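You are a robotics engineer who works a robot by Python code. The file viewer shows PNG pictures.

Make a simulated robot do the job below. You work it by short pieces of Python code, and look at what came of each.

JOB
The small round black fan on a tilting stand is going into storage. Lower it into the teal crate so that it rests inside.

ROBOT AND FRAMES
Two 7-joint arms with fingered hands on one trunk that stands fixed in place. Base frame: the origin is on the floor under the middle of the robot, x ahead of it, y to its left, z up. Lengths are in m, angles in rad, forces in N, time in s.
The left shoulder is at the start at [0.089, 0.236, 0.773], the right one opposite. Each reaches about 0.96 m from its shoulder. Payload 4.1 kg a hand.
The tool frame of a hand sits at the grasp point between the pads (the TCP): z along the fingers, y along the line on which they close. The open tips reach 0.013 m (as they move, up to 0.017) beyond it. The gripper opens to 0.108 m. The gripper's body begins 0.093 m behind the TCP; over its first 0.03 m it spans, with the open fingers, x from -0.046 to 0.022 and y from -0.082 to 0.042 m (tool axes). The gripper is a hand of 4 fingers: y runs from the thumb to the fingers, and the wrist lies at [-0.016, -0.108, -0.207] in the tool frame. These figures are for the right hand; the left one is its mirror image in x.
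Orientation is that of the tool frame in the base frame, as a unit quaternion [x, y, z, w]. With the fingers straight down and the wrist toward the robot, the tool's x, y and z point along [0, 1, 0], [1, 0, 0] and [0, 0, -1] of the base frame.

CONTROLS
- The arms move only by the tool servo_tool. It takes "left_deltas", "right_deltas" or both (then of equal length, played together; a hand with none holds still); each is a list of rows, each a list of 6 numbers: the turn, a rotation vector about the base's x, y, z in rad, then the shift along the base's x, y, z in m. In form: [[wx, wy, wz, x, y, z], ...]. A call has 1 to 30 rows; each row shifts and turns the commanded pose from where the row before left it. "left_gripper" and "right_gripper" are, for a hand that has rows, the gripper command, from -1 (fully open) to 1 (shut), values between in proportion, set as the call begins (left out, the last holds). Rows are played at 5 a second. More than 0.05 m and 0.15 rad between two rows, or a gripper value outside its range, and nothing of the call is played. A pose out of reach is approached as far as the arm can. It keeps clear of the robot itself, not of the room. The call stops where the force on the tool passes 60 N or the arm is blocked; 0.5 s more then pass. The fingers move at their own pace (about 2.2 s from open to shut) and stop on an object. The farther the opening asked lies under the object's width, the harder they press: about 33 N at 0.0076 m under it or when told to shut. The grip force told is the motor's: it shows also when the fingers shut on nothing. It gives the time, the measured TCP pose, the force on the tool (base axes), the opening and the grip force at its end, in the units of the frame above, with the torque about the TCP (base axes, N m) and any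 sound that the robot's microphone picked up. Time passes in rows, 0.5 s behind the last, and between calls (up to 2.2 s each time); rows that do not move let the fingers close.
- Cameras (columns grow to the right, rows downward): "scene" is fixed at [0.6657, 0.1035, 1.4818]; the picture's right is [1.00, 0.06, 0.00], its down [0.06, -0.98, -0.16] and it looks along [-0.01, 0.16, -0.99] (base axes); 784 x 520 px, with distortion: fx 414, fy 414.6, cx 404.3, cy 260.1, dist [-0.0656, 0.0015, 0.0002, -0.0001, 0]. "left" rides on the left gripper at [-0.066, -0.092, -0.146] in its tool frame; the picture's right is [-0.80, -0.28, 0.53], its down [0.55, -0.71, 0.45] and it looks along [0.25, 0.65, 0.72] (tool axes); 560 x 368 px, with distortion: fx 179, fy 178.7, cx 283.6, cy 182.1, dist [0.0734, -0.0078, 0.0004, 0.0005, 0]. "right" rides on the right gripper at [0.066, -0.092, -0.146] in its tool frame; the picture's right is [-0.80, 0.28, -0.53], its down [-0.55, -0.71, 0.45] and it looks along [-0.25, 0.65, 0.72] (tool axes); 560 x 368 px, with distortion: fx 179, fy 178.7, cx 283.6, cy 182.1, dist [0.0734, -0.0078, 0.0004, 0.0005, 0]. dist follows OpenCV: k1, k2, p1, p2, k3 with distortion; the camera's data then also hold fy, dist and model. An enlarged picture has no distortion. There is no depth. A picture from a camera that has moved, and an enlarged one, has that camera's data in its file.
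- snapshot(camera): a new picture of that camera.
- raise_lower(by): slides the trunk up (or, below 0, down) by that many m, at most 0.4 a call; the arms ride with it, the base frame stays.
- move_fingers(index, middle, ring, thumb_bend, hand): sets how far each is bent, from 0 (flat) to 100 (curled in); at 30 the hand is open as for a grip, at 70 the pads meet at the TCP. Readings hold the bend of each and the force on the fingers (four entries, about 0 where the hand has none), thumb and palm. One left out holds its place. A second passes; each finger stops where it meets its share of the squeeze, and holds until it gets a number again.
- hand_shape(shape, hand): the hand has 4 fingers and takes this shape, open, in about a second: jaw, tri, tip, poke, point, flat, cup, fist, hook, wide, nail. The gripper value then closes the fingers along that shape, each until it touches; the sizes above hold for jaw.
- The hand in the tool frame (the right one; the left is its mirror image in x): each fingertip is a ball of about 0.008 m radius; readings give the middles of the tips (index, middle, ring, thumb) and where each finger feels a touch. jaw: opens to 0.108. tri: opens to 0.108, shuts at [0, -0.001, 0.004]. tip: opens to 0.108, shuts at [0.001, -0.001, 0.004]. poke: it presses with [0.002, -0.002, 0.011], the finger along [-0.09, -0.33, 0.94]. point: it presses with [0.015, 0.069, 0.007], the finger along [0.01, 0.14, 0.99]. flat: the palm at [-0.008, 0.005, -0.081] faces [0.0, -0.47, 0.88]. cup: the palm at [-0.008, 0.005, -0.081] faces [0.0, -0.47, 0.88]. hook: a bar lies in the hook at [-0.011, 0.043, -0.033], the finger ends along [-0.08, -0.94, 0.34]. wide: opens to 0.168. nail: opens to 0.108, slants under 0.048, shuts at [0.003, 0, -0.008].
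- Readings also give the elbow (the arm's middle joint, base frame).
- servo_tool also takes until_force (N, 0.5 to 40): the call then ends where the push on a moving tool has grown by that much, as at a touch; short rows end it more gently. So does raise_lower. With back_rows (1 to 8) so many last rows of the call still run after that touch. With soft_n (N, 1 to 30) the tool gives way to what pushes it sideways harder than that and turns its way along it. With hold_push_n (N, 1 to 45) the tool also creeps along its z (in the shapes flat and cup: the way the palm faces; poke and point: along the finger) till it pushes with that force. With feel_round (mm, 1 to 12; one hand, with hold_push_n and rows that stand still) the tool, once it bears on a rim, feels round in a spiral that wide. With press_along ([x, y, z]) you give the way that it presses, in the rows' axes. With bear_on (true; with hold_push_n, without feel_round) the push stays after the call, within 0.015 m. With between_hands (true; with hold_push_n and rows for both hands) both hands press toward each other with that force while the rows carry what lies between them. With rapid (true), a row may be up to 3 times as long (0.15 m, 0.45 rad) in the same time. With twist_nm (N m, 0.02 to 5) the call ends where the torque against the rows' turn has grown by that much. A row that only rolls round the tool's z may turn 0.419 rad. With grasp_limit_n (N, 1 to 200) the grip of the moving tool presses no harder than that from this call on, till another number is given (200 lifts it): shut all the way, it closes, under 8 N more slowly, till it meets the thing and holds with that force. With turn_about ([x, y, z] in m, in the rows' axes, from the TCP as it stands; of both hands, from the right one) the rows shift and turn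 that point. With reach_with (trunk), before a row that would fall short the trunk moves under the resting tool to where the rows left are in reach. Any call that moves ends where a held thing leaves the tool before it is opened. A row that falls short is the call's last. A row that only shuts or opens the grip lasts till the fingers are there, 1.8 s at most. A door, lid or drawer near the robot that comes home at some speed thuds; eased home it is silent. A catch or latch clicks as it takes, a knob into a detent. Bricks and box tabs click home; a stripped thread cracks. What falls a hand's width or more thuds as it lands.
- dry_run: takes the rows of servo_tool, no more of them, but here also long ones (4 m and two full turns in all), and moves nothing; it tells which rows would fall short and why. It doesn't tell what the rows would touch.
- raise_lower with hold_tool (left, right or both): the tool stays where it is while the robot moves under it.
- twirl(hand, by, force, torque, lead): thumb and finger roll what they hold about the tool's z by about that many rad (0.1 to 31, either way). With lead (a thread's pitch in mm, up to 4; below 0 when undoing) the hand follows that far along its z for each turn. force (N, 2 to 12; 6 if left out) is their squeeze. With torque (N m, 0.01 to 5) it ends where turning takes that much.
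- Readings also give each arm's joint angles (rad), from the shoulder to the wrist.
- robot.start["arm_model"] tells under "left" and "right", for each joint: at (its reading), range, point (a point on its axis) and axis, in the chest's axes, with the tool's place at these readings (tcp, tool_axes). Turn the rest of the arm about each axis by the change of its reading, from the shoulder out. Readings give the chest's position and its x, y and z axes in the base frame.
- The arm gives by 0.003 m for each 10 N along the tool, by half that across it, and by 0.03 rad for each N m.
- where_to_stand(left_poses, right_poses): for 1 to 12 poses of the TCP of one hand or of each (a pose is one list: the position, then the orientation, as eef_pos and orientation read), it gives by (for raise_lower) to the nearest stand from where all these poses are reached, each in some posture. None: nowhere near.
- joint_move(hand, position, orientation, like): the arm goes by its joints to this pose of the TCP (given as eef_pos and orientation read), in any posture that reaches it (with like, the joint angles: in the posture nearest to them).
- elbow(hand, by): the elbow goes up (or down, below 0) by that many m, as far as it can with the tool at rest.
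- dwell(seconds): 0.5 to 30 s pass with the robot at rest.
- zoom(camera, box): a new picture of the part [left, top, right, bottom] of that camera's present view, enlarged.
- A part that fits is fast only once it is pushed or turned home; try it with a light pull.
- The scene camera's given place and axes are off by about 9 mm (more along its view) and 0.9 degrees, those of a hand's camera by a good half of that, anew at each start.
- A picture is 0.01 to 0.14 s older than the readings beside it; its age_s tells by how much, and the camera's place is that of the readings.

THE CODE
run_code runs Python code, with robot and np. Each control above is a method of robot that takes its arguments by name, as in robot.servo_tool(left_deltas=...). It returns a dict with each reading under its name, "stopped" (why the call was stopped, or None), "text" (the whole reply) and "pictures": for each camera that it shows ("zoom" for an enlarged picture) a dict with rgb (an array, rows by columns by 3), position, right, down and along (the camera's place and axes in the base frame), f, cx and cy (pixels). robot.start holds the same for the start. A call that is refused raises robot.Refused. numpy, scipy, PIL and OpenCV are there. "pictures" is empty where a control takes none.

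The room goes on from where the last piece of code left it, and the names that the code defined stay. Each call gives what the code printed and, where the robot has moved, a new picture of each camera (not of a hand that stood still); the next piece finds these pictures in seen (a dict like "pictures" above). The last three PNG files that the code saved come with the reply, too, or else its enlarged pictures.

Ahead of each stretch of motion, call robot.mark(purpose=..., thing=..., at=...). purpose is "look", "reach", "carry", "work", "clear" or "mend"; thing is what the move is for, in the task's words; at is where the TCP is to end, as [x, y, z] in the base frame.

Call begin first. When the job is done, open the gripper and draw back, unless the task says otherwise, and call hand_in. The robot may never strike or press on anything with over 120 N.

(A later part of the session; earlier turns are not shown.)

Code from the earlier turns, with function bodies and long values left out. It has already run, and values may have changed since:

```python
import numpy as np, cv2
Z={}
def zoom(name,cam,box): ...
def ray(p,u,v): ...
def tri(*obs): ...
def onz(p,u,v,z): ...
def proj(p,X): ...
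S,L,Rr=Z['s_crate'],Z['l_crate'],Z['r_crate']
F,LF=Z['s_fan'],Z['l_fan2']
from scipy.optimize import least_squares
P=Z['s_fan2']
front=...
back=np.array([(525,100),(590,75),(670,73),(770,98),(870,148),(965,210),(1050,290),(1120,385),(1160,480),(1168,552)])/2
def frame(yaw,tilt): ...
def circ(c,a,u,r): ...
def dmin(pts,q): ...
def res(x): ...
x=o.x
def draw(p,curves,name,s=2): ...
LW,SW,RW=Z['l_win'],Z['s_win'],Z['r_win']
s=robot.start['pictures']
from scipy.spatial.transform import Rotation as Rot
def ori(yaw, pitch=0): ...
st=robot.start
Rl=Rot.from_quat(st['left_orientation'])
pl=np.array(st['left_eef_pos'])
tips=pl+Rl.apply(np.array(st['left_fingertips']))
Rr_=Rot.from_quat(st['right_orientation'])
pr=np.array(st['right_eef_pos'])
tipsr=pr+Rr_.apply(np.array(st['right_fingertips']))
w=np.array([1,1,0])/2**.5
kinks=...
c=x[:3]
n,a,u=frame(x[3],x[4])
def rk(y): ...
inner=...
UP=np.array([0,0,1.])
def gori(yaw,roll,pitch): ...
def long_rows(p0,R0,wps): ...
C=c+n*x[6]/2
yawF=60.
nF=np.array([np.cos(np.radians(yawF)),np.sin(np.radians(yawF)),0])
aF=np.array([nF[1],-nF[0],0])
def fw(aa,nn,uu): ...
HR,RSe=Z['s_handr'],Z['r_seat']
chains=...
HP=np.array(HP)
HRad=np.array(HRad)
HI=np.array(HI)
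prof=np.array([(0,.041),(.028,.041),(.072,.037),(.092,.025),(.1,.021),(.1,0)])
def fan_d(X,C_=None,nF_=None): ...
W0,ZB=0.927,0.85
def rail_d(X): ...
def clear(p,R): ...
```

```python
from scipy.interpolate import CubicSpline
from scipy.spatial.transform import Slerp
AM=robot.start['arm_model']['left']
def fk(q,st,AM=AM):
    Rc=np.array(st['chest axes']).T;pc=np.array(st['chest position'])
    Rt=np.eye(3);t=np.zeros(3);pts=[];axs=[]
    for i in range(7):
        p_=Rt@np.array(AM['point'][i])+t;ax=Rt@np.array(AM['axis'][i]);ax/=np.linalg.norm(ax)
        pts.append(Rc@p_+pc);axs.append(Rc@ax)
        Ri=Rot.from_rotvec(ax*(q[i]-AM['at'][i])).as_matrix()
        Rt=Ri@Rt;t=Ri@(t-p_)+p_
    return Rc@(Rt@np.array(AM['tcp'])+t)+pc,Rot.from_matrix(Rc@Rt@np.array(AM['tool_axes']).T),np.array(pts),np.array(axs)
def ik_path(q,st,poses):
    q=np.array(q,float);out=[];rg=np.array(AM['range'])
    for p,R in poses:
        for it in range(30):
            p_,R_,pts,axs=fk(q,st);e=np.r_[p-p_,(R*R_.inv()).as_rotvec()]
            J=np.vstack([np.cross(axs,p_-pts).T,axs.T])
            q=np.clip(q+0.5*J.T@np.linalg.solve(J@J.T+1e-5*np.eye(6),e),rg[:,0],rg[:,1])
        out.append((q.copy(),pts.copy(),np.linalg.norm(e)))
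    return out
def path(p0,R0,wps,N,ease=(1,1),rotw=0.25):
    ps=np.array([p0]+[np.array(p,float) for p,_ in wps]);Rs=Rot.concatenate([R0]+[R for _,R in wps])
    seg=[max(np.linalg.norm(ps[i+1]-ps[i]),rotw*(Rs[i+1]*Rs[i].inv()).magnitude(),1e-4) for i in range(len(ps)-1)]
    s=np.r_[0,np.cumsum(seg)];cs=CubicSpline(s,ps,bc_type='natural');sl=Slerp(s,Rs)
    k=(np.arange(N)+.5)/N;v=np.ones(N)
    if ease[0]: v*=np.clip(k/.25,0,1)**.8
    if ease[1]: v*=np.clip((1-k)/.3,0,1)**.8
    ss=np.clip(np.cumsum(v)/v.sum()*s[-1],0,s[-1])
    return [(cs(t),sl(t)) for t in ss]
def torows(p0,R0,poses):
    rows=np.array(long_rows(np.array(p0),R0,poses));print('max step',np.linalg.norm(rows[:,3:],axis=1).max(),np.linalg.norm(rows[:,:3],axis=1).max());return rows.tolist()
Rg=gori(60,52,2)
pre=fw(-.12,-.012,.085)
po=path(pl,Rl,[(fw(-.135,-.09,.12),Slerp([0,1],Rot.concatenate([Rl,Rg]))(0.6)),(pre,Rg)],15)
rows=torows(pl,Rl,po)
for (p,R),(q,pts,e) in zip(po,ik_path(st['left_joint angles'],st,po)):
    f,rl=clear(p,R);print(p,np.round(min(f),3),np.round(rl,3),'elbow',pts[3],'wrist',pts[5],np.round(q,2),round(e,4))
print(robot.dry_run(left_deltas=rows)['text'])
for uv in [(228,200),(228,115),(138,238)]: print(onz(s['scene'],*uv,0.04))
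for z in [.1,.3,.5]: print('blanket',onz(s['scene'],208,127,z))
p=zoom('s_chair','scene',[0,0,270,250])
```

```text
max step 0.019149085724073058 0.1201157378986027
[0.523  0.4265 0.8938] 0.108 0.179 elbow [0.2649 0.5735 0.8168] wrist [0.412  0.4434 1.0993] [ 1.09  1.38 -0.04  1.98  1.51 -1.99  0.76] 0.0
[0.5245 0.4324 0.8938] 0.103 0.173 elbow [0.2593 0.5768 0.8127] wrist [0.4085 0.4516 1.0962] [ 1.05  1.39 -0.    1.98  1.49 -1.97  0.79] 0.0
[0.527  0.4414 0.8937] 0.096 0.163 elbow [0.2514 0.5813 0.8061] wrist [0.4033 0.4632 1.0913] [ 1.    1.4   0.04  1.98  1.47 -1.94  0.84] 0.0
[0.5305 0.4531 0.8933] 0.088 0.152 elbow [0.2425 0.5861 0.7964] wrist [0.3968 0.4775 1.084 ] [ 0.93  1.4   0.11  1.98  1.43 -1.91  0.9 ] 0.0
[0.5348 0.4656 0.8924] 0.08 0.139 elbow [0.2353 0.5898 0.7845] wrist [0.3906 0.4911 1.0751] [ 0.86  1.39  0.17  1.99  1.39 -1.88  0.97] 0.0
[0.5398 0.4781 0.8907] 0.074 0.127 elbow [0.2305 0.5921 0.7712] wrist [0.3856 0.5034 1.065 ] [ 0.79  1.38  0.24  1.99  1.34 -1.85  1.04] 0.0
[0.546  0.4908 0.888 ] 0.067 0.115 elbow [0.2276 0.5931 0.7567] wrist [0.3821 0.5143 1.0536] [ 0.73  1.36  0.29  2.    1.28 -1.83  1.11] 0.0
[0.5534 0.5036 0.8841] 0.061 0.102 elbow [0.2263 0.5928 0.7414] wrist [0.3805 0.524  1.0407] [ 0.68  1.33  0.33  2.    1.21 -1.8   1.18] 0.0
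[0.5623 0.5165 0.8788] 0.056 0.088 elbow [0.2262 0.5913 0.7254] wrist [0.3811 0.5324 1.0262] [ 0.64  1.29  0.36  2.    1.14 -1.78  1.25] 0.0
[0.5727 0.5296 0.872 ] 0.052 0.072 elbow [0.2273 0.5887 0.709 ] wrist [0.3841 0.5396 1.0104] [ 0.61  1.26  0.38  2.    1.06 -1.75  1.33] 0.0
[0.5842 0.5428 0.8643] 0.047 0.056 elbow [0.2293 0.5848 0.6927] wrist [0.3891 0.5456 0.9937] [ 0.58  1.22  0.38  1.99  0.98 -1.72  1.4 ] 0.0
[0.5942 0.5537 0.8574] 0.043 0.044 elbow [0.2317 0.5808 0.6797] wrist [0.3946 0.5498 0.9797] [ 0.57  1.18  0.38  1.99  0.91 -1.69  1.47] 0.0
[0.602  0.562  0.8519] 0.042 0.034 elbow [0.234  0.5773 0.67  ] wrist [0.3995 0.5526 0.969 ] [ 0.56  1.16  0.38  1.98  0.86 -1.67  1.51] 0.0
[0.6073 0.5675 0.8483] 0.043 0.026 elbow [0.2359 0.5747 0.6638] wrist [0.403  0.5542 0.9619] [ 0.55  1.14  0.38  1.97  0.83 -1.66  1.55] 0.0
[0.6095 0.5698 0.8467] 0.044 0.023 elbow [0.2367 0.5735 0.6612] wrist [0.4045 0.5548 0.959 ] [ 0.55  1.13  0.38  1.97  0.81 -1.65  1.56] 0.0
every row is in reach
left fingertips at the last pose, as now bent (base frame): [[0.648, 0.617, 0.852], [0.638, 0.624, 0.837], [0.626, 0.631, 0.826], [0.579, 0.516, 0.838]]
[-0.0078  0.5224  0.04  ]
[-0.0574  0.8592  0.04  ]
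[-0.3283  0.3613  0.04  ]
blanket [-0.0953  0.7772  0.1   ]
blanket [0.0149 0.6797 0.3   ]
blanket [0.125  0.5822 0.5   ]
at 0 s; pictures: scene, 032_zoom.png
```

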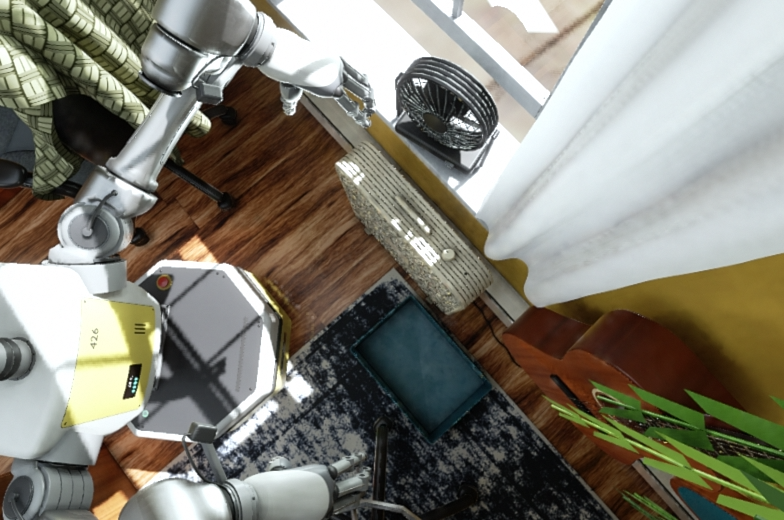

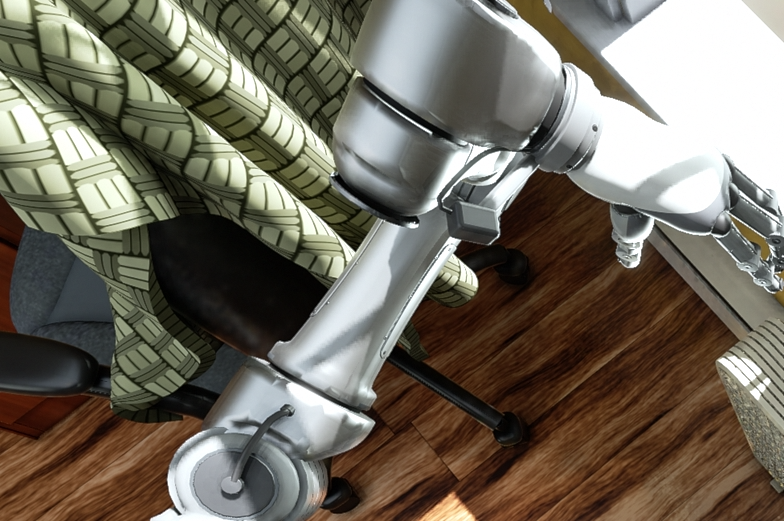

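```python
def show(r,h='left'):
    print('stopped',r['stopped'],'t',r['t'])
    for k in ['eef_pos','orientation','contact_force','moment','opening','gripper_force','bend','finger forces','fingertips','joint angles','elbow']:
        print(' ',k,r.get(h+'_'+k))
    print('  chest',r['chest position'],'right',r['right_eef_pos'],r['right_elbow'],r['right_contact_force'])
    ex=[l for l in r['text'].split('\n') if not l.startswith(('left_','right_','chest','t:'))];print(ex)
robot.mark(purpose='reach',thing='small round black fan',at=[round(float(v),4) for v in pre])
r1=robot.servo_tool(left_deltas=rows,left_gripper=-1)
show(r1);cmd=(pre.copy(),Rg)
```

```text
stopped None t 3.6
  eef_pos [0.6101, 0.57, 0.8479]
  orientation [0.227, 0.871, -0.097, 0.426]
  contact_force [0.1, 0.1, 0.7]
  moment [0.01, -0.03, -0.01]
  opening 0.1079
  gripper_force 0.1
  bend [30.0, 30.0, 30.0, 30.0]
  finger forces [0.1, 0.1, 0.0, 0.0, 0.0, 0.0]
  fingertips [[-0.0091, 0.0606, 0.0039], [0.0105, 0.0619, 0.0034], [0.0281, 0.0617, 0.0004], [0.0068, -0.0608, 0.0025]]
  joint angles [0.447, 1.335, 0.271, 1.981, 0.93, -1.475, 1.723]
  elbow [0.1864, 0.6065, 0.7086]
  chest [-0.0047, 0.0088, 0.7589] right [0.5521, -0.0969, 0.8543] [0.3771, -0.4298, 0.9453] [-0.1, -0.4, 0.3]
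["left joints allow a turn about the tool's z of: [4.189, -1.571]", 'trunk travel left (down, up): [-0.268, 0.672]']
at 4 s; pictures: scene, left
```

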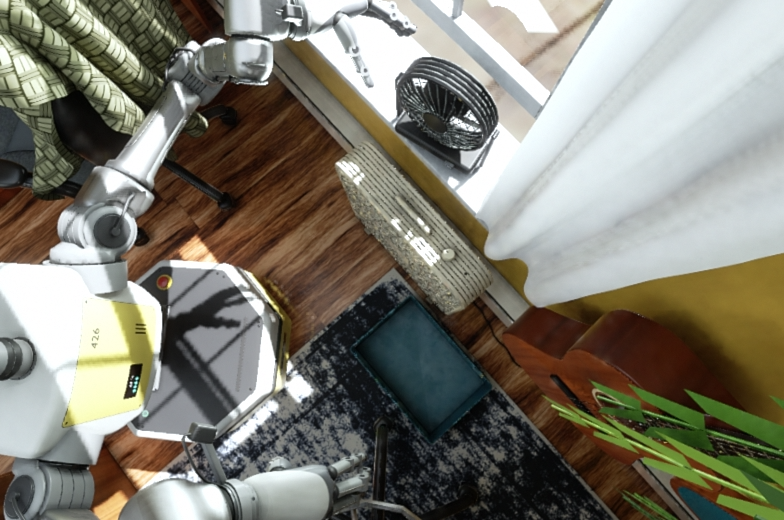

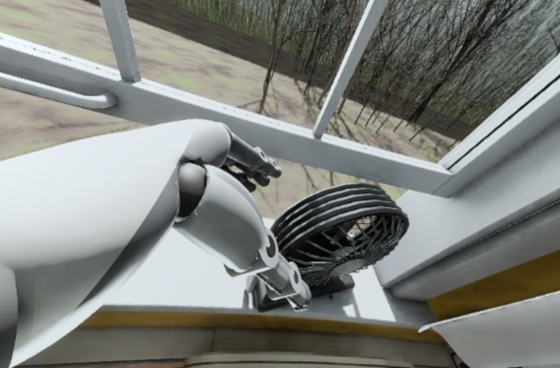

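```python
L1=seen['left'];S1=seen['scene']
p=zoom('l1_fan','left',[240,160,430,320]);draw(p,[(circ(c,a,u,x[5]),(255,0,0)),(circ(c+n*x[6],a,u,x[5]),(0,255,0)),(c-n*x[7],(255,255,0))],'a.png',3)
p=zoom('l1_rail','left',[230,90,480,240]);draw(p,[],'b.png',3)
R1=Rot.from_quat(r1['left_orientation']);p1=np.array(r1['left_eef_pos'])
tips1=p1+R1.apply(np.array(r1['left_fingertips']))
p=zoom('s1','scene',[330,0,560,150]);draw(p,[(t,(255,0,0)) for t in tips1],'c.png',2)
```

```text
at 5 s; pictures: a.png, b.png, c.png
```

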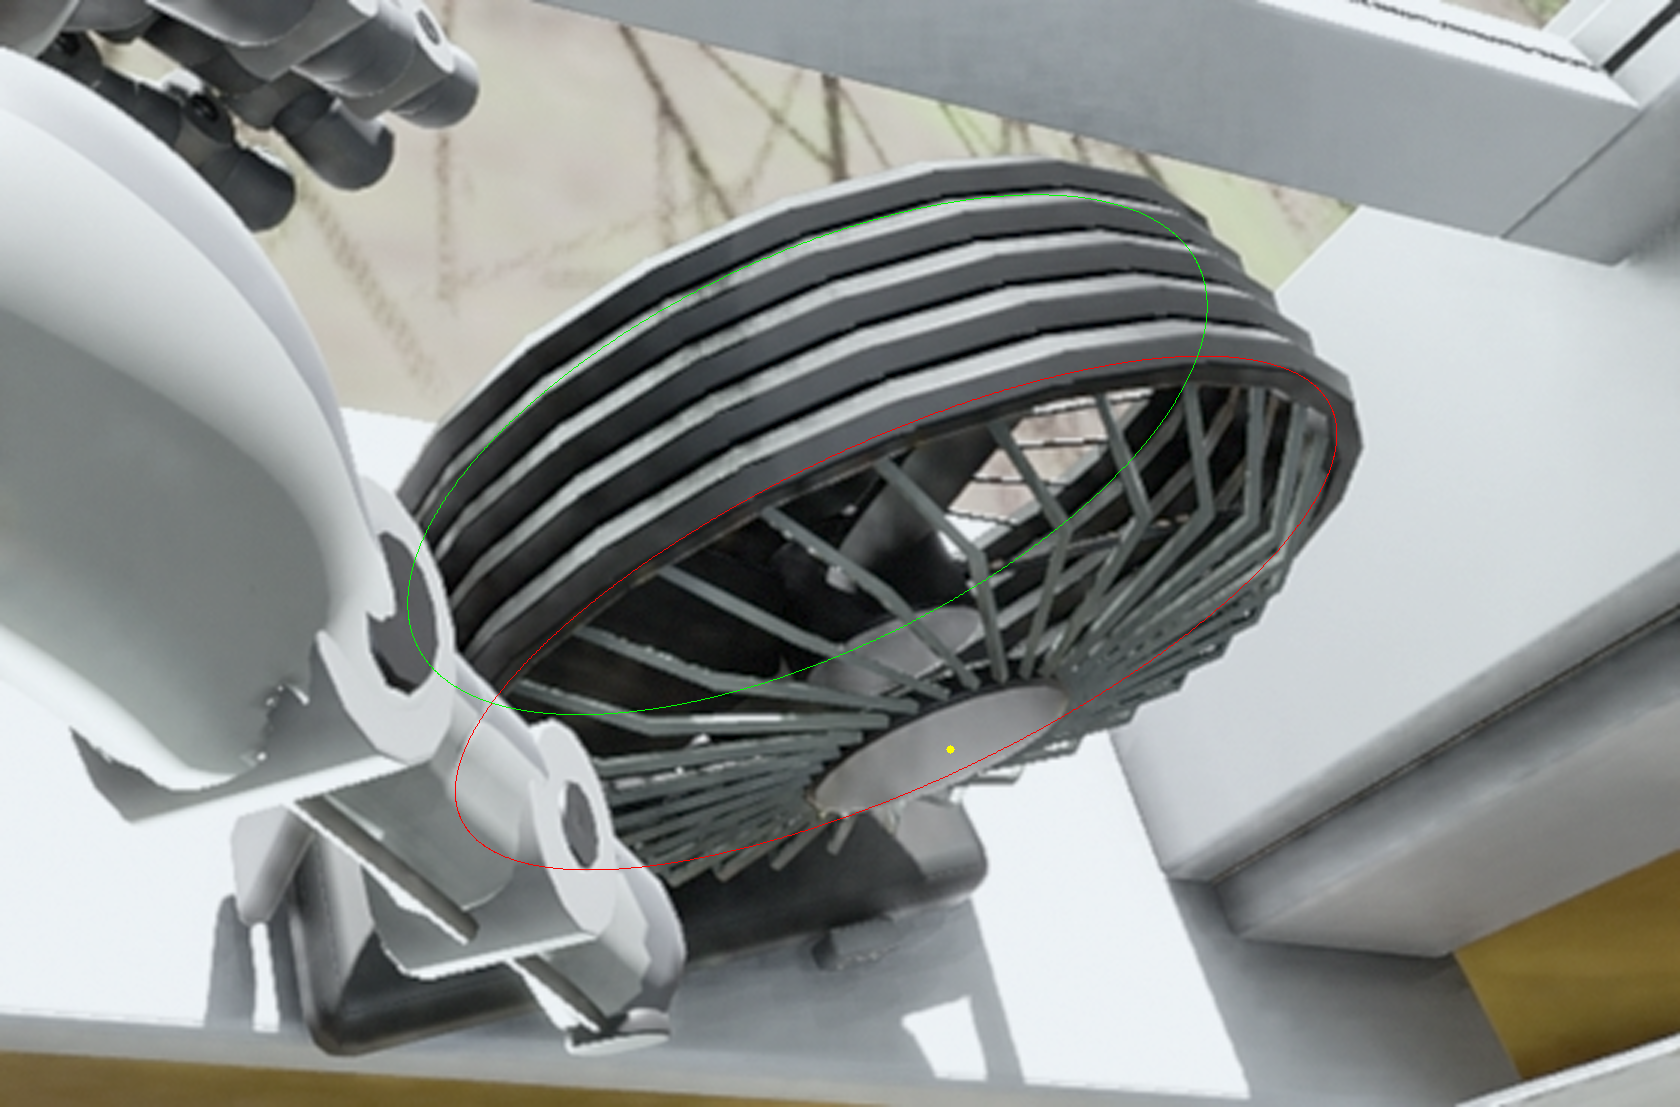

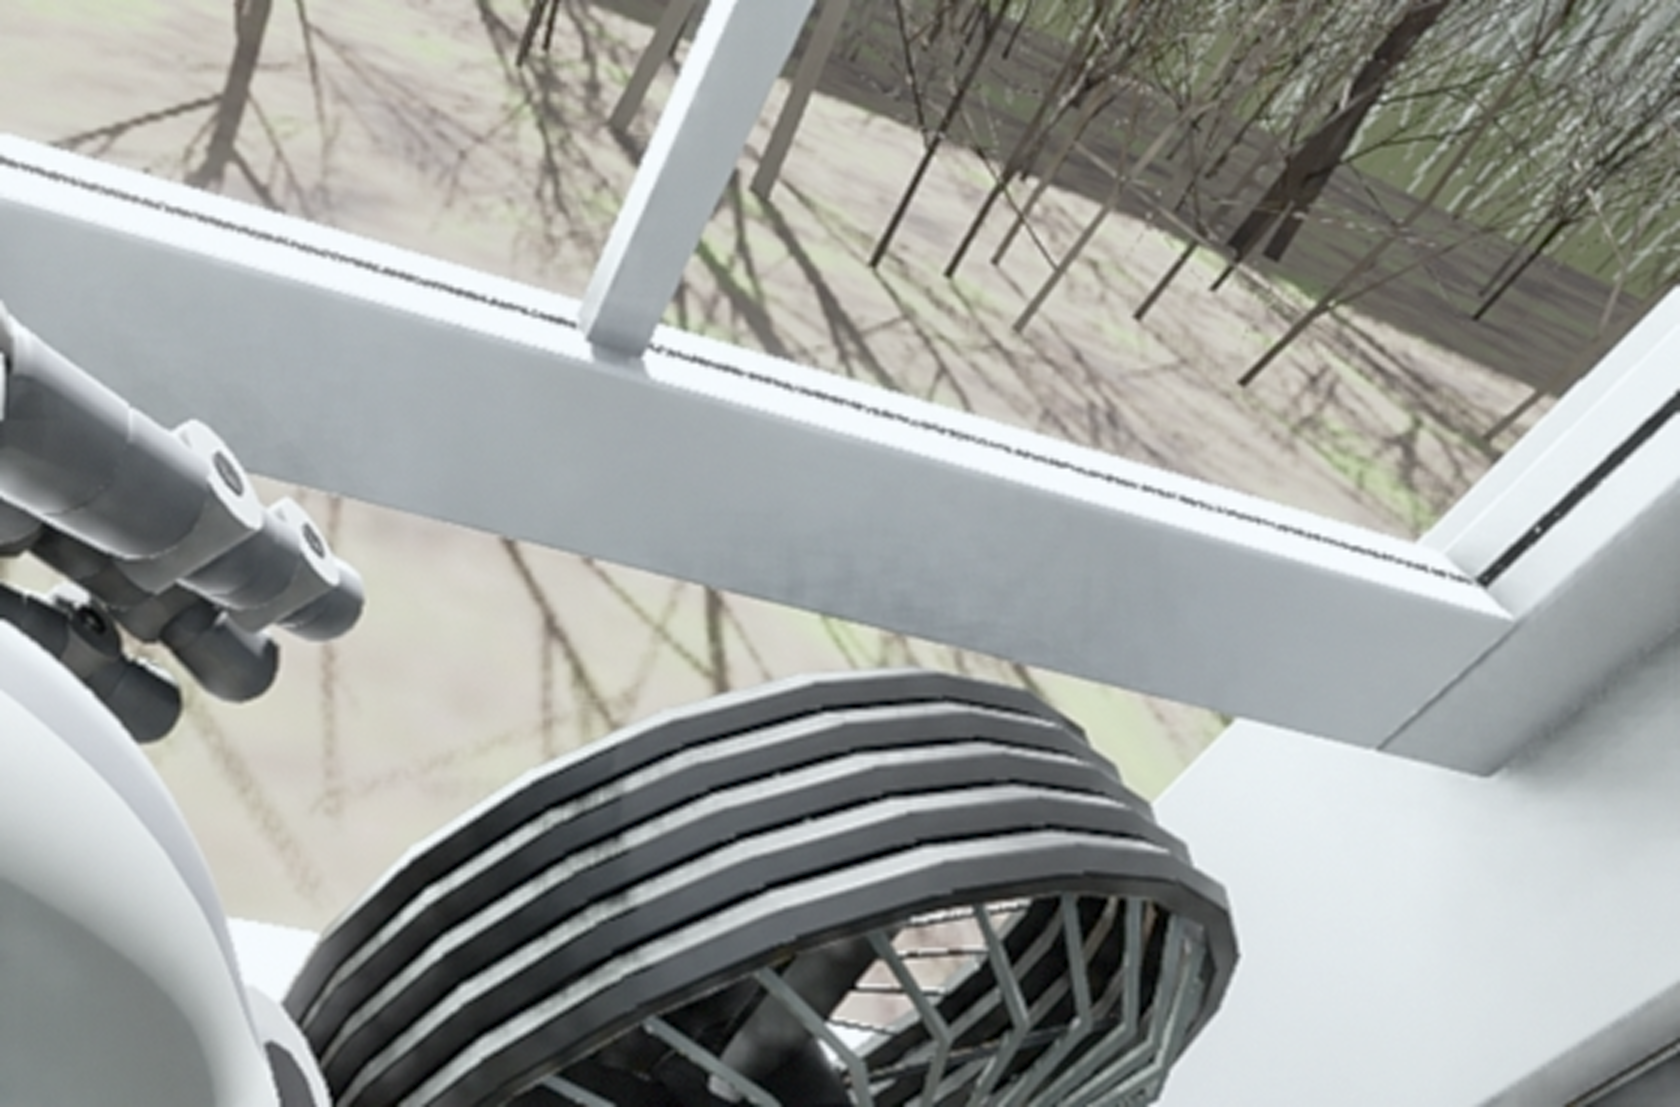

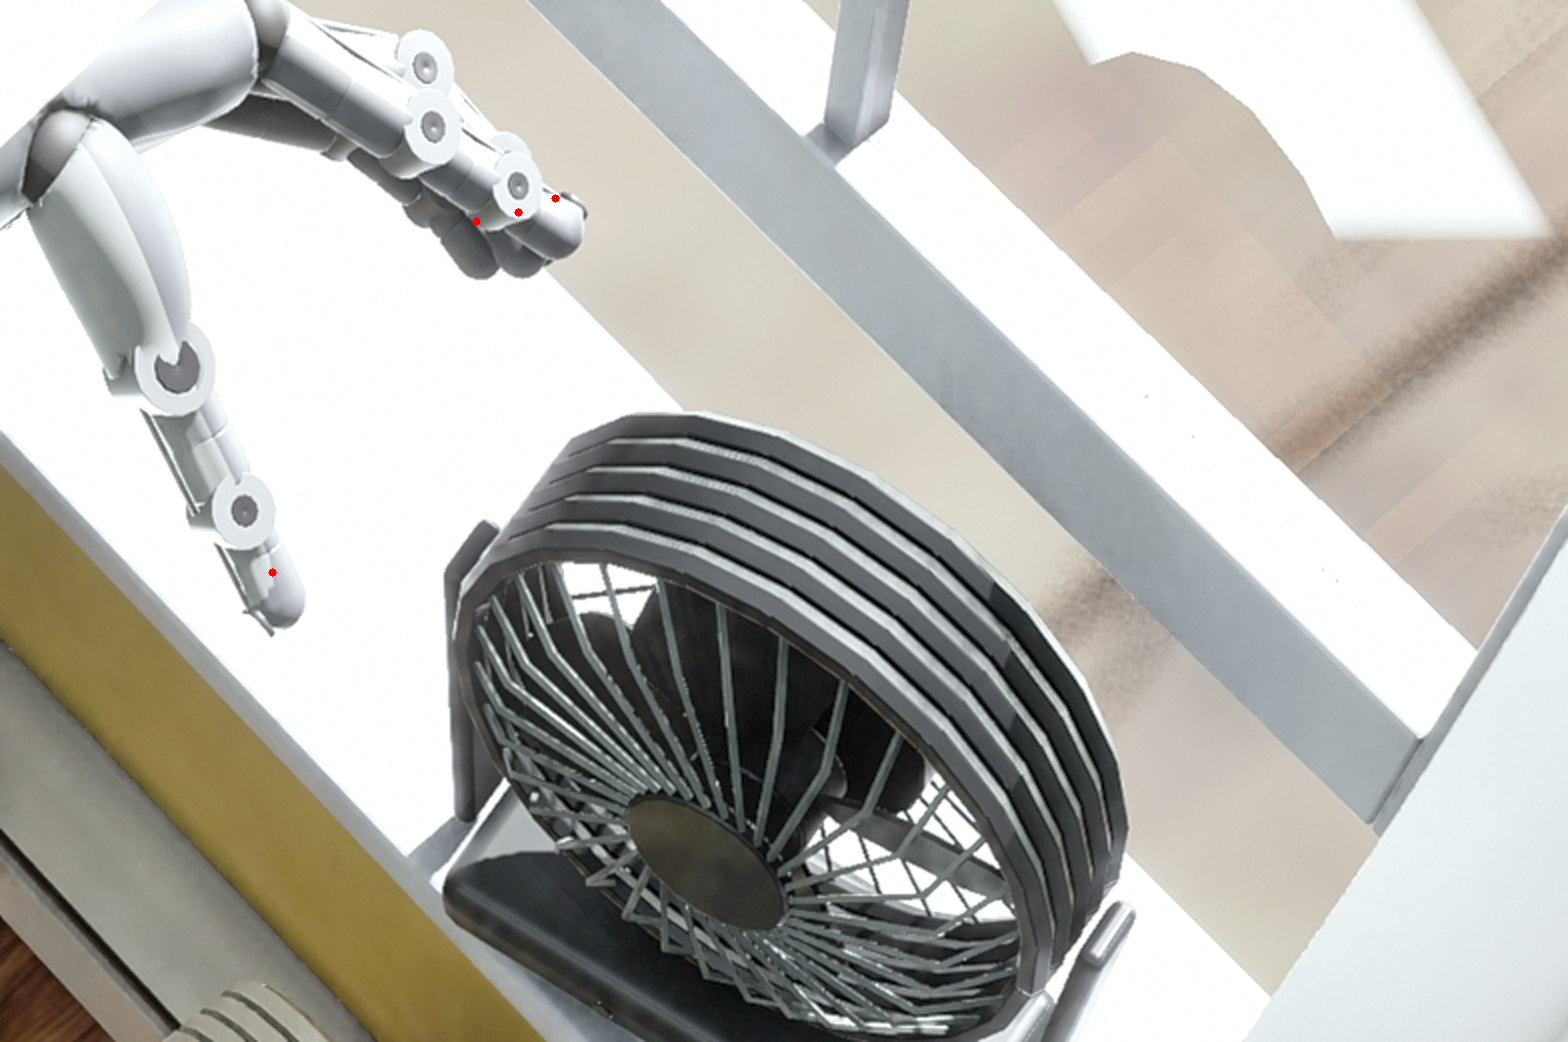

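```python
def adj(p,e):
    M=np.stack([p['right'],p['down'],p['along']],1);q=dict(p)
    q['position']=np.array(p['position'])+M@e[:3];M2=M@Rot.from_rotvec(e[3:]).as_matrix()
    q['right'],q['down'],q['along']=M2.T;return q
def px(l,s): return (np.array(l,float)+.5)/s-.5
S1z,L1f,L1r=Z['s1'],Z['l1_fan'],Z['l1_rail']
camid=lambda p:0 if abs(p['position'][2]-1.4818)<1e-3 else (2 if p['position'][1]<0 else 1)
known=[(S1z,px((556,230),2),tips1[0],1),(S1z,px((518,252),2),tips1[1],1),(S1z,px((478,253),2),tips1[2],1),(S1z,px((279,601),2),tips1[3],1),
 (Z['s_hand'],px((1122,925),2),tips[0],.5),(Z['s_handr'],px((1150,293),2),tipsr[0],.5),
 (L1f,px((432,84),3),tips1[0],1),(L1f,px((347,146),3),tips1[1],1),(L1f,px((254,188),3),tips1[2],1),(L1f,px((630,965),3),tips1[3],.3),
 (RSe,px((474,279),2),tipsr[0],.5)]
pts={'sashT':[(S1z,px((1420,737),2)),(L1r,px((1513,621),3)),(LW,(235,174))],
 'sashB':[(S1z,px((1368,822),2)),(L1r,px((1380,749),3)),(LW,(264,202))],
 'munL':[(S1z,px((824,126),2)),(L1r,px((589,342),3))],'munR':[(S1z,px((852,152),2)),(L1r,px((642,358),3))],
 'ON':[(P,px((782,922),2)),(L1f,px((862,950),3)),(LF,(333,147))],
 'knob':[(s['scene'],(449,254)),(LF,(538,80)),(RW,(236,252))],
 'hole':[(s['scene'],(466.5,273.5)),(L,(92,82)),(RW,(309,265))],
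 'A':[(S,(368,67)),(L,(192,250)),(Rr,(104,108))],'B':[(S,(587,316)),(L,(226,57)),(Rr,(387,65))],'C':[(S,(423,473)),(L,(438,54)),(Rr,(429,207))],'D':[(S,(203,213)),(L,(436,295)),(Rr,(133,314))]}
names=list(pts);X0=np.array([tri(*[(p,*uv) for p,uv in pts[k]])[0] for k in names])
l_in=px([(530,672),(640,580),(760,505),(910,440),(1070,385),(1200,372),(1275,378),(1325,415),(1335,470)],3)
l_back=px([(400,490),(435,425),(530,335),(650,265),(780,203),(920,165),(1040,156),(1140,175),(1200,215)],3)
l_front=px([(1350,380),(1362,445),(1335,510),(620,555),(750,475),(890,392),(1045,350),(1180,332),(1280,345)],3)
l_kink=px([(650,725),(720,682),(830,655),(905,607),(980,555),(1068,525),(1145,517),(1208,515),(1255,520),(675,880),(722,876),(777,865),(835,850)],3)
th=np.linspace(0,2*np.pi,721)
def dseg(pts_,q):
    A=q[:-1];e=q[1:]-A;D=pts_[:,None]-A[None];t=np.clip((D*e).sum(2)/(e*e).sum(1),0,1)
    dd=np.linalg.norm(D-t[...,None]*e,axis=2);i=dd.argmin(1);j=np.arange(len(pts_))
    return dd[j,i]*np.sign(e[i,0]*D[j,i,1]-e[i,1]*D[j,i,0])
def res2(y):
    E=y[:18].reshape(3,6);f=y[18:32];X=y[32:].reshape(-1,3);out=[]
    out+=[E[0]/[.005,.005,.008,.009,.009,.009],E[1]/[.003,.003,.004,.005,.005,.005],E[2]/[.003,.003,.004,.005,.005,.005]]
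    A=lambda p:adj(p,E[camid(p)])
    sc=lambda p,X_:np.linalg.norm(X_-p['position'])/p['f']
    for p,uv,Xk,wt in known: out.append((proj(A(p),Xk)[0]-uv)*sc(p,Xk)/.0012*wt)
    for k,Xi in zip(names,X):
        for p,uv in pts[k]: out.append((proj(A(p),Xi)[0]-uv)*sc(p,Xi)/(.003 if len(k)==1 or k in('knob','hole','ON') else .001))
    c_=f[:3];n_,a_,u_=frame(f[3],f[4])
    for p,ob,off,rad in [(P,front,0,f[5]),(P,back,f[6],f[13]),(P,inner,-f[9],f[8]),(P,kinks,-f[11],f[10]),(L1f,l_front,0,f[5]),(L1f,l_back,f[6],f[13]),(L1f,l_in,-f[9],f[8]),(L1f,l_kink,-f[11],f[10])]:
        out.append(dseg(ob,proj(A(p),circ(c_+n_*off,a_,u_,rad)))*sc(p,c_)/.0012)
    hb=c_-n_*f[7]
    for p,uv,sg in [(P,px((683,592),2),.001),(L1f,px((943,752),3),.001),(LF,(223,141),.004)]: out.append((proj(A(p),hb)[0]-uv)*sc(p,hb)/sg)
    out.append([(f[13]-f[5])/.001,f[12]])
    return np.concatenate([np.ravel(o_) for o_ in out])
y0=np.r_[np.zeros(18),x,0.092,0.004,0.072,0.0156,0,x[5],X0.ravel()]
o2=least_squares(res2,y0,loss='soft_l1',f_scale=1.5,x_scale=0.01)
y=o2.x;E=y[:18].reshape(3,6);f=y[18:32];print(E,f,np.degrees(f[3:5]),np.sqrt(np.mean(res2(y)**2)))
XP=dict(zip(names,y[32:].reshape(-1,3)))
for k,v in XP.items(): print(k,v,v@w)
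c2=f[:3];n2,a2,u2=frame(f[3],f[4]);C2=c2+n2*f[6]/2;print('C',C2,'old',C,'diff in a,n,u',(C2-C)@aF,(C2-C)@nF,(C2-C)[2])
A_=lambda p:adj(p,E[camid(p)])
cv=[(circ(c2,a2,u2,f[5]),(255,0,0)),(circ(c2+n2*f[6],a2,u2,f[13]),(0,255,0)),(c2-n2*f[7],(255,255,0)),(circ(c2-n2*f[11],a2,u2,f[10]),(0,255,255)),(circ(c2+n2*(f[6]+f[11]),a2,u2,f[10]),(255,0,255))]+[(t,(255,0,0)) for t in tips1]
draw(A_(L1f),cv,'a.png',3);draw(A_(S1z),cv,'b.png',2)
# rail edges
for nm,sp,lp in [('top',[(1420,737),(835,170),(700,35)],[(1513,621),(645,375),(0,195)]),('bot',[(1368,822),(900,365),(530,0)],[(1380,749),(700,582),(260,475)])]:
    Ns=[]
    for p,ob in [(A_(S1z),px(sp,2)),(A_(L1r),px(lp,3))]:
        D=np.array([ray(p,*q)[1] for q in ob]);N=np.linalg.svd(D)[2][-1];Ns.append((N,N@p['position']))
    for aa in [-.12,-.06,0,.06]:
        X=np.linalg.solve(np.array([Ns[0][0],Ns[1][0],aF]),[Ns[0][1],Ns[1][1],C2@aF+aa]);print(nm,aa,X,'w',X@w,'n',(X-C2)@nF)
```

```text
[[-0.0031  0.0064 -0.0073  0.0118  0.0011  0.004 ]
 [ 0.0013  0.0029  0.0123  0.0019 -0.0024 -0.002 ]
 [-0.0041  0.0012  0.0047 -0.0025 -0.0021  0.001 ]] [ 0.7087  0.5086  0.7633  1.0486 -0.0162  0.1015  0.0418  0.0207  0.0935
  0.003   0.0733  0.0153 -0.      0.1012] [60.0826 -0.9296] 0.9050733258798757
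sashT [0.8645 0.4681 0.8845] 0.9422663719748436
sashB [0.8638 0.4669 0.8452] 0.9409743760232487
munL [0.7132 0.6273 0.886 ] 0.9478535010483166
munR [0.7205 0.6197 0.8862] 0.9476852518764285
ON [0.7391 0.4598 0.6351] 0.8477651238595796
knob [0.7584 0.2862 0.5251] 0.7386720393363269
hole [0.8022 0.2436 0.5145] 0.7394239504424824
A [0.6793 0.2235 0.1199] 0.6383723005944055
B [ 0.9596 -0.057   0.1192] 0.6382758048453697
C [ 0.7705 -0.2453  0.1164] 0.37137013741876934
D [0.4914 0.033  0.1282] 0.3707848427885976
C [0.7192 0.5267 0.763 ] old [0.7194 0.5202 0.7617] diff in a,n,u -0.0034317531333089473 0.005499481252726696 0.0012518903200318121
top -0.12 [0.6627 0.6689 0.8859] w 0.9416364067557569 n 0.09500795646224071
top -0.06 [0.7066 0.6249 0.8858] w 0.9415386380065943 n 0.07882978725917696
top 0 [0.7505 0.5809 0.8857] w 0.9414408692574323 n 0.0626516180561136
top 0.06 [0.7944 0.5369 0.8856] w 0.9413431005082703 n 0.04647344885305035
bot -0.12 [0.663  0.6695 0.8445] w 0.9422238600613605 n 0.0956161328766353
bot -0.06 [0.7068 0.6253 0.8447] w 0.9419844408166945 n 0.07929131628963351
bot 0 [0.7506 0.5812 0.8449] w 0.9417450215720294 n 0.06296649970263261
bot 0.06 [0.7944 0.5371 0.8452] w 0.9415056023273635 n 0.046641683115630765
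at 5 s; pictures: a.png, b.png
```

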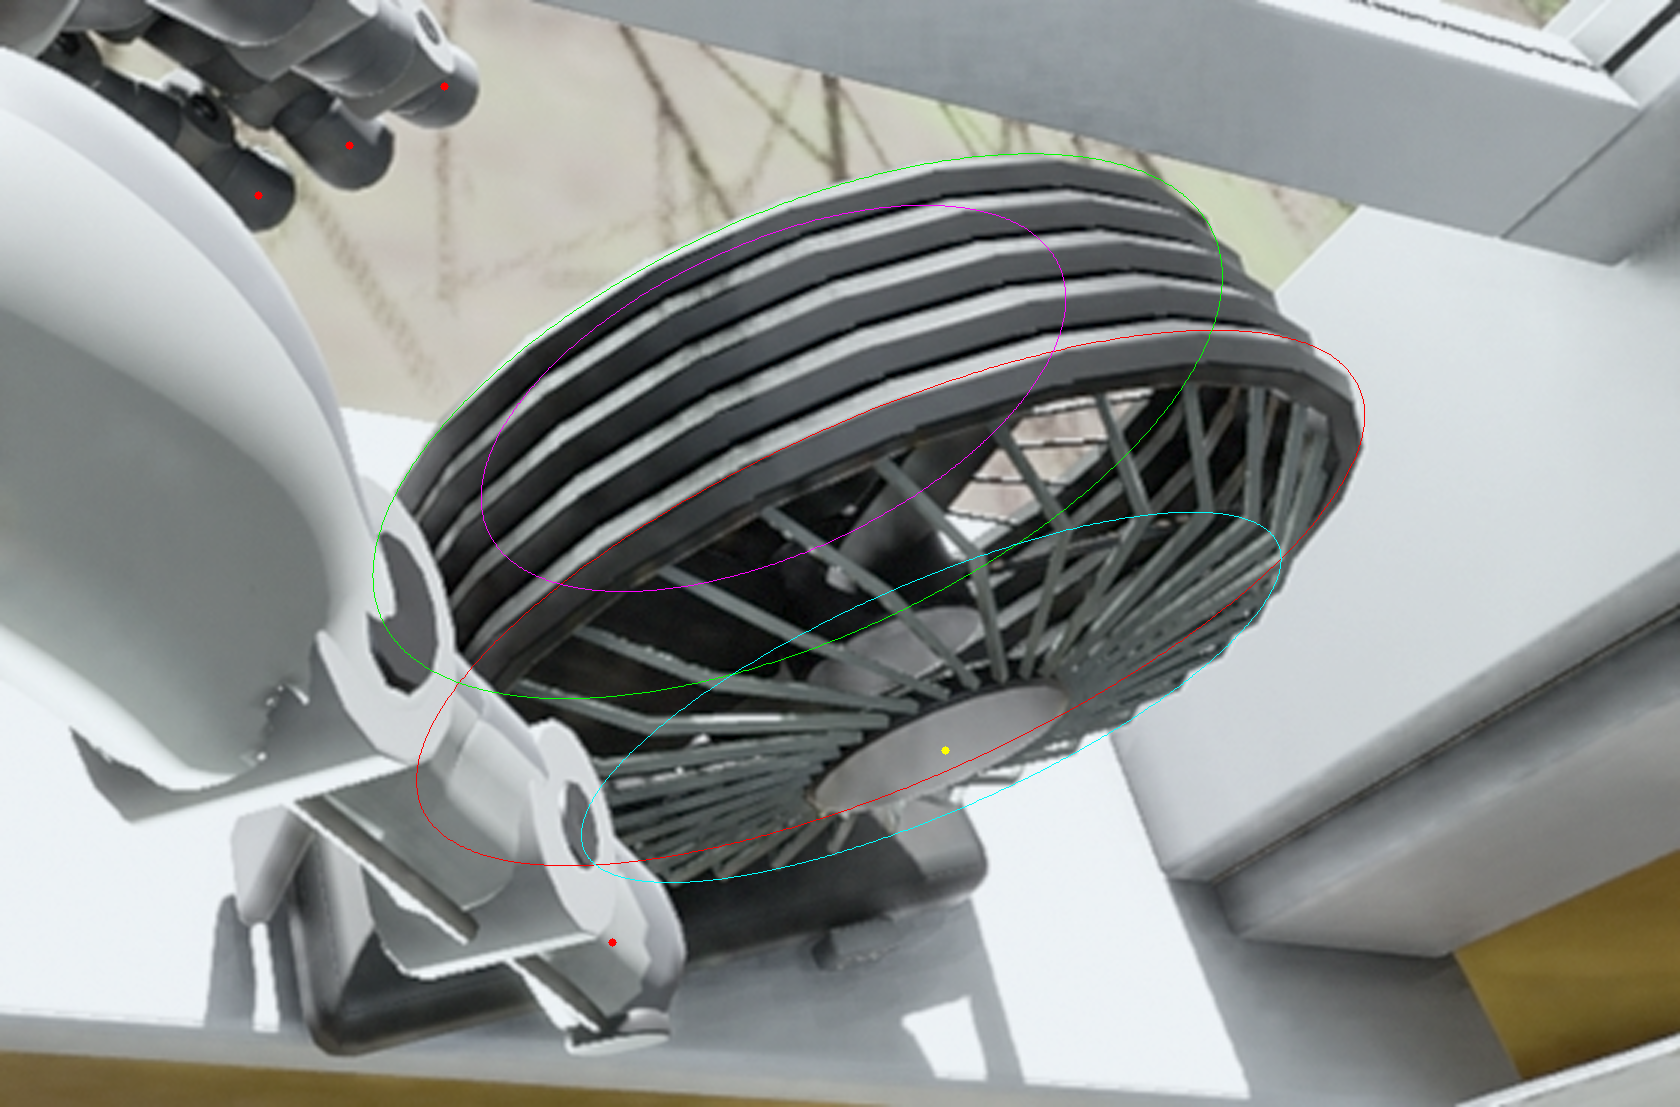

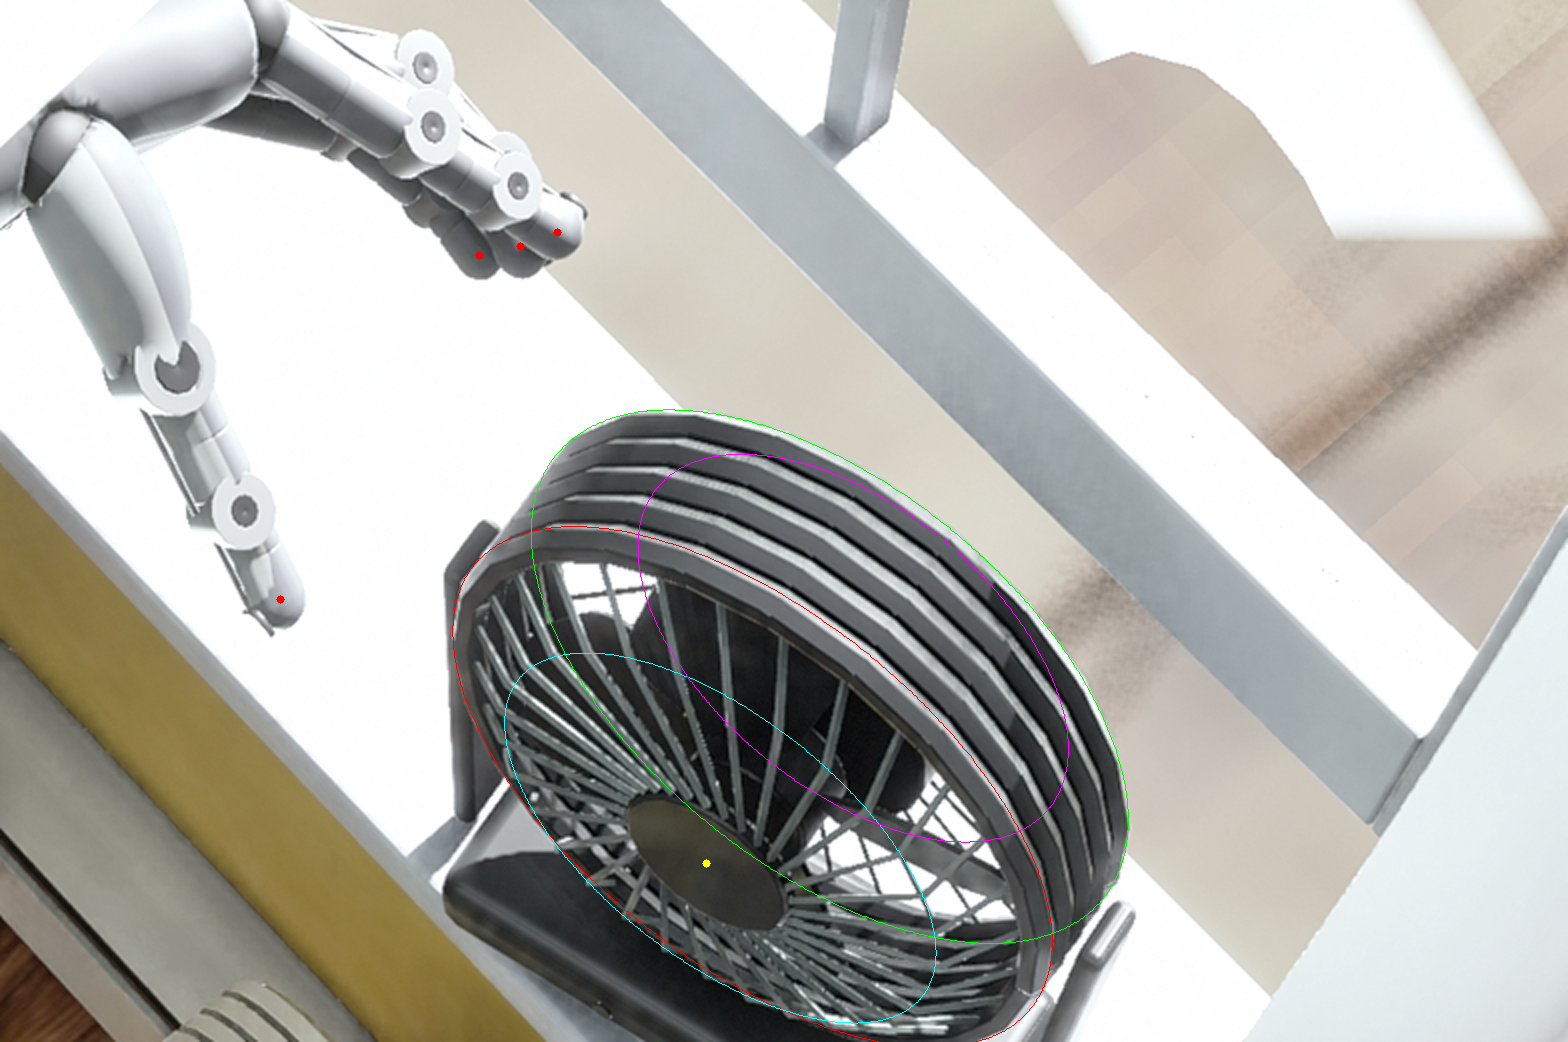

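```python
def ontoolx(p,uv,xt,R=R1,p0=p1):
    o_,d_=ray(p,*uv);o_=R.inv().apply(o_-p0);d_=R.inv().apply(d_);return o_+d_*(xt-o_[0])/d_[0]
Sa=A_(S1z)
for nm,uv,xt in [('thIPcap',(243,510),-.003),('thMCPcap',(175,372),-.007),('th inner mid',(190,290),.0),('th inner hi',(150,180),0.),('th base',(65,140),-.005),('idxPIP',(432,126),-.019),('idxDIP',(518,185),-.018),('midPIP',(424,66),.002),('idx inner base',(255,88),-.01),('palm',(200,122),-.01),('palm2',(130,140),-.005),('midMCP inner',(340,158),.02)]:
    print(nm,ontoolx(Sa,px(uv,2),xt))
print('thMCPcap tri',R1.inv().apply(tri((Sa,*px((175,372),2)),(A_(L1f),*px((402,612),3)))[0]-p1))
print('thIPcap tri',R1.inv().apply(tri((Sa,*px((243,510),2)),(A_(L1f),*px((580,825),3)))[0]-p1))
print('idxPIP tri',R1.inv().apply(tri((Sa,*px((432,126),2)),(A_(L1r),*px((228,472),3)))[0]-p1))
# handle of the sash
for uv in [(110,100),(60,92),(5,78)]:
    o_,d_=ray(A_(L1),*uv)
    for ww in [0.941,0.915]:
        X=o_+d_*(ww-o_@w)/(d_@w);print('handle',uv,ww,X,'a',(X-C2)@aF)
```

```text
thIPcap [-0.003  -0.0555 -0.0206]
thMCPcap [-0.007  -0.0449 -0.0541]
th inner mid [ 0.     -0.0233 -0.061 ]
th inner hi [ 0.     -0.0111 -0.0832]
th base [-0.005  -0.0232 -0.1045]
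idxPIP [-0.019   0.0458 -0.0398]
idxDIP [-0.018   0.0546 -0.0137]
midPIP [ 0.002   0.0685 -0.0453]
idx inner base [-0.01    0.0209 -0.0774]
palm [-0.01    0.0037 -0.0831]
palm2 [-0.005  -0.0106 -0.0929]
midMCP inner [ 0.02    0.044  -0.0456]
thMCPcap tri [-0.0128 -0.0467 -0.0554]
thIPcap tri [-0.0051 -0.056  -0.0211]
idxPIP tri [-0.0185  0.0461 -0.0396]
handle (110, 100) 0.941 [0.548  0.7828 0.863 ] a -0.27625205448543044
handle (110, 100) 0.915 [0.5429 0.7511 0.8772] a -0.26481925723765093
handle (60, 92) 0.941 [0.5183 0.8125 0.8565] a -0.3168307430976185
handle (60, 92) 0.915 [0.5169 0.7771 0.8716] a -0.3004288373071086
handle (5, 78) 0.941 [0.4905 0.8403 0.8557] a -0.35485318401173627
handle (5, 78) 0.915 [0.4924 0.8016 0.8708] a -0.33379519783953915
at 5 s; pictures: none, as the robot has not moved
```

```python
C=C2.copy();W0,ZB=0.9415,0.845
prof=np.array([(0,.0416),(.028,.0416),(.0733,.0375),(.0935,.025),(.1015,.021),(.1015,0)])
base_ch=[[(-.010,.031,-.077,.009),(-.010,.046,-.040,.009),(-.010,.055,-.015,.009),(-.009,.061,.004,.008)],
        [(.012,.037,-.082,.009),(.011,.067,-.045,.009),(.010,.068,-.018,.009),(.0105,.062,.004,.008)],
        [(.035,.031,-.08,.009),(.034,.058,-.042,.009),(.031,.064,-.02,.009),(.028,.062,0,.008)],
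        [(.001,-.031,-.075,.016),(.002,-.046,-.054,.012),(.005,-.056,-.02,.009),(.007,-.061,.002,.008)]]
def hand(close=(0,0,0,0)):
    Pn=[];I=[];T=[]
    for i,ch in enumerate(base_ch):
        ch=np.array(ch);sg=-1 if i<3 else 1
        ch[:,1]+=sg*close[i]*np.array([0 if i<3 else .2,.35 if i<3 else .42,.72,1])
        for k in range(3):
            for t in (np.linspace(0,1,5)[:-1] if k<2 else np.linspace(0,1,5)):
                Pn.append(ch[k]*(1-t)+ch[k+1]*t);I.append(i);T.append(k+t)
    for xx in [-.012,.008,.03]:
        for yy in [-.01,0.005,.02]:
            Pn.append([xx,yy+0.0047,-0.081+(yy-.005)*.47/.88-0.0088,.01]);I.append(4);T.append(0)
    return np.array(Pn),np.array(I),np.array(T)
H0,HI,HT=hand();HP,HRad=H0[:,:3],H0[:,3]
def closed(p,R):
    X=p+R.apply(HP);f_=fan_d(X)-HRad;cl=[f_[(HI==i)&(HT==3)][0] for i in range(4)]
    H,_,_=hand(cl);f2=fan_d(p+R.apply(H[:,:3]))-H[:,3]
    return np.array(cl),np.array([f2[(HI==i)&(HT<=2)].min() for i in range(5)])
for roll in [35,44,52]:
  for pitch in [-4,2]:
    R=gori(60,roll,pitch)
    for aa,uu in [(0,.058),(0,.066),(-.008,.056),(-.008,.063)]:
        p=fw(aa,-.002,uu);f_,rl=clear(p,R);cl,pr_=closed(p,R)
        print(roll,pitch,aa,uu,'open',np.round(np.array(f_)*1000),'rail',round(rl*1000),'tips',np.round(cl*1000),'prox closed',np.round(pr_*1000))
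```

```text
35 -4 0 0.058 open [ 6. 11. 12.  9. 17.] rail -6 tips [12. 11. 12. 16.] prox closed [-1. 12.  7. -1. 17.]
35 -4 0 0.066 open [ 9. 12. 12. 13. 23.] rail -7 tips [12. 12. 12. 17.] prox closed [ 2. 12.  8.  3. 23.]
35 -4 -0.008 0.056 open [ 6. 11. 12. 10. 20.] rail -4 tips [11. 11. 12. 16.] prox closed [-1. 12.  8. -1. 20.]
35 -4 -0.008 0.063 open [ 8. 12. 12. 12. 25.] rail -5 tips [12. 12. 12. 16.] prox closed [ 0. 12.  8.  2. 25.]
35 2 0 0.058 open [ 7. 13. 12. 10. 19.] rail -3 tips [13. 13. 12. 15.] prox closed [-2. 10.  5.  1. 19.]
35 2 0 0.066 open [10. 13. 13. 13. 25.] rail -5 tips [13. 13. 13. 16.] prox closed [ 2. 10.  6.  3. 25.]
35 2 -0.008 0.056 open [ 6. 12. 13. 10. 22.] rail 0 tips [12. 12. 13. 15.] prox closed [-2. 10.  6.  1. 22.]
35 2 -0.008 0.063 open [ 9. 13. 13. 13. 27.] rail -2 tips [13. 13. 13. 16.] prox closed [ 1. 10.  6.  2. 27.]
44 -4 0 0.058 open [ 6. 11. 11.  6. 12.] rail -4 tips [12. 11. 11. 16.] prox closed [-1. 11.  7. -1. 12.]
44 -4 0 0.066 open [ 9. 12. 12. 12. 18.] rail -6 tips [12. 12. 12. 16.] prox closed [ 2. 12.  7.  1. 18.]
44 -4 -0.008 0.056 open [ 6. 11. 11.  8. 15.] rail -1 tips [11. 11. 11. 16.] prox closed [-1. 12.  7. -1. 15.]
44 -4 -0.008 0.063 open [ 8. 12. 12. 12. 20.] rail -3 tips [12. 12. 12. 16.] prox closed [ 1. 12.  8.  1. 20.]
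44 2 0 0.058 open [ 6. 12.  8.  9. 13.] rail -1 tips [13. 12. 12. 15.] prox closed [-2.  9.  5.  0. 13.]
44 2 0 0.066 open [10. 13. 12. 13. 20.] rail -3 tips [13. 13. 13. 16.] prox closed [ 2. 10.  5.  2. 20.]
44 2 -0.008 0.056 open [ 6. 12. 11. 10. 17.] rail 2 tips [12. 12. 12. 15.] prox closed [-2. 10.  5.  1. 17.]
44 2 -0.008 0.063 open [ 9. 13. 13. 12. 22.] rail 0 tips [13. 13. 13. 16.] prox closed [ 1. 10.  6.  1. 22.]
52 -4 0 0.058 open [ 6. 11.  9.  4.  7.] rail 0 tips [12. 11. 11. 16.] prox closed [-1. 11.  7. -2.  7.]
52 -4 0 0.066 open [ 9. 12. 12.  9. 12.] rail -4 tips [13. 12. 12. 16.] prox closed [ 1. 11.  7.  0. 12.]
52 -4 -0.008 0.056 open [ 6. 11. 11.  6. 11.] rail 3 tips [12. 11. 11. 16.] prox closed [-1. 11.  7. -1. 11.]
52 -4 -0.008 0.063 open [ 8. 12. 12. 10. 15.] rail -1 tips [12. 12. 12. 16.] prox closed [ 0. 12.  7.  0. 15.]
52 2 0 0.058 open [ 6. 12.  5.  6.  8.] rail 2 tips [13. 12. 12. 15.] prox closed [-2.  9.  4. -0.  8.]
52 2 0 0.066 open [10. 13.  8. 11. 14.] rail -1 tips [13. 13. 12. 16.] prox closed [ 1.  9.  5.  1. 14.]
52 2 -0.008 0.056 open [ 5. 12.  8.  8. 12.] rail 5 tips [12. 12. 12. 15.] prox closed [-3.  9.  5. -0. 12.]
52 2 -0.008 0.063 open [ 9. 13. 11. 11. 17.] rail 2 tips [13. 13. 12. 16.] prox closed [ 0. 10.  5.  1. 17.]
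at 5 s; pictures: none, as the robot has not moved
```

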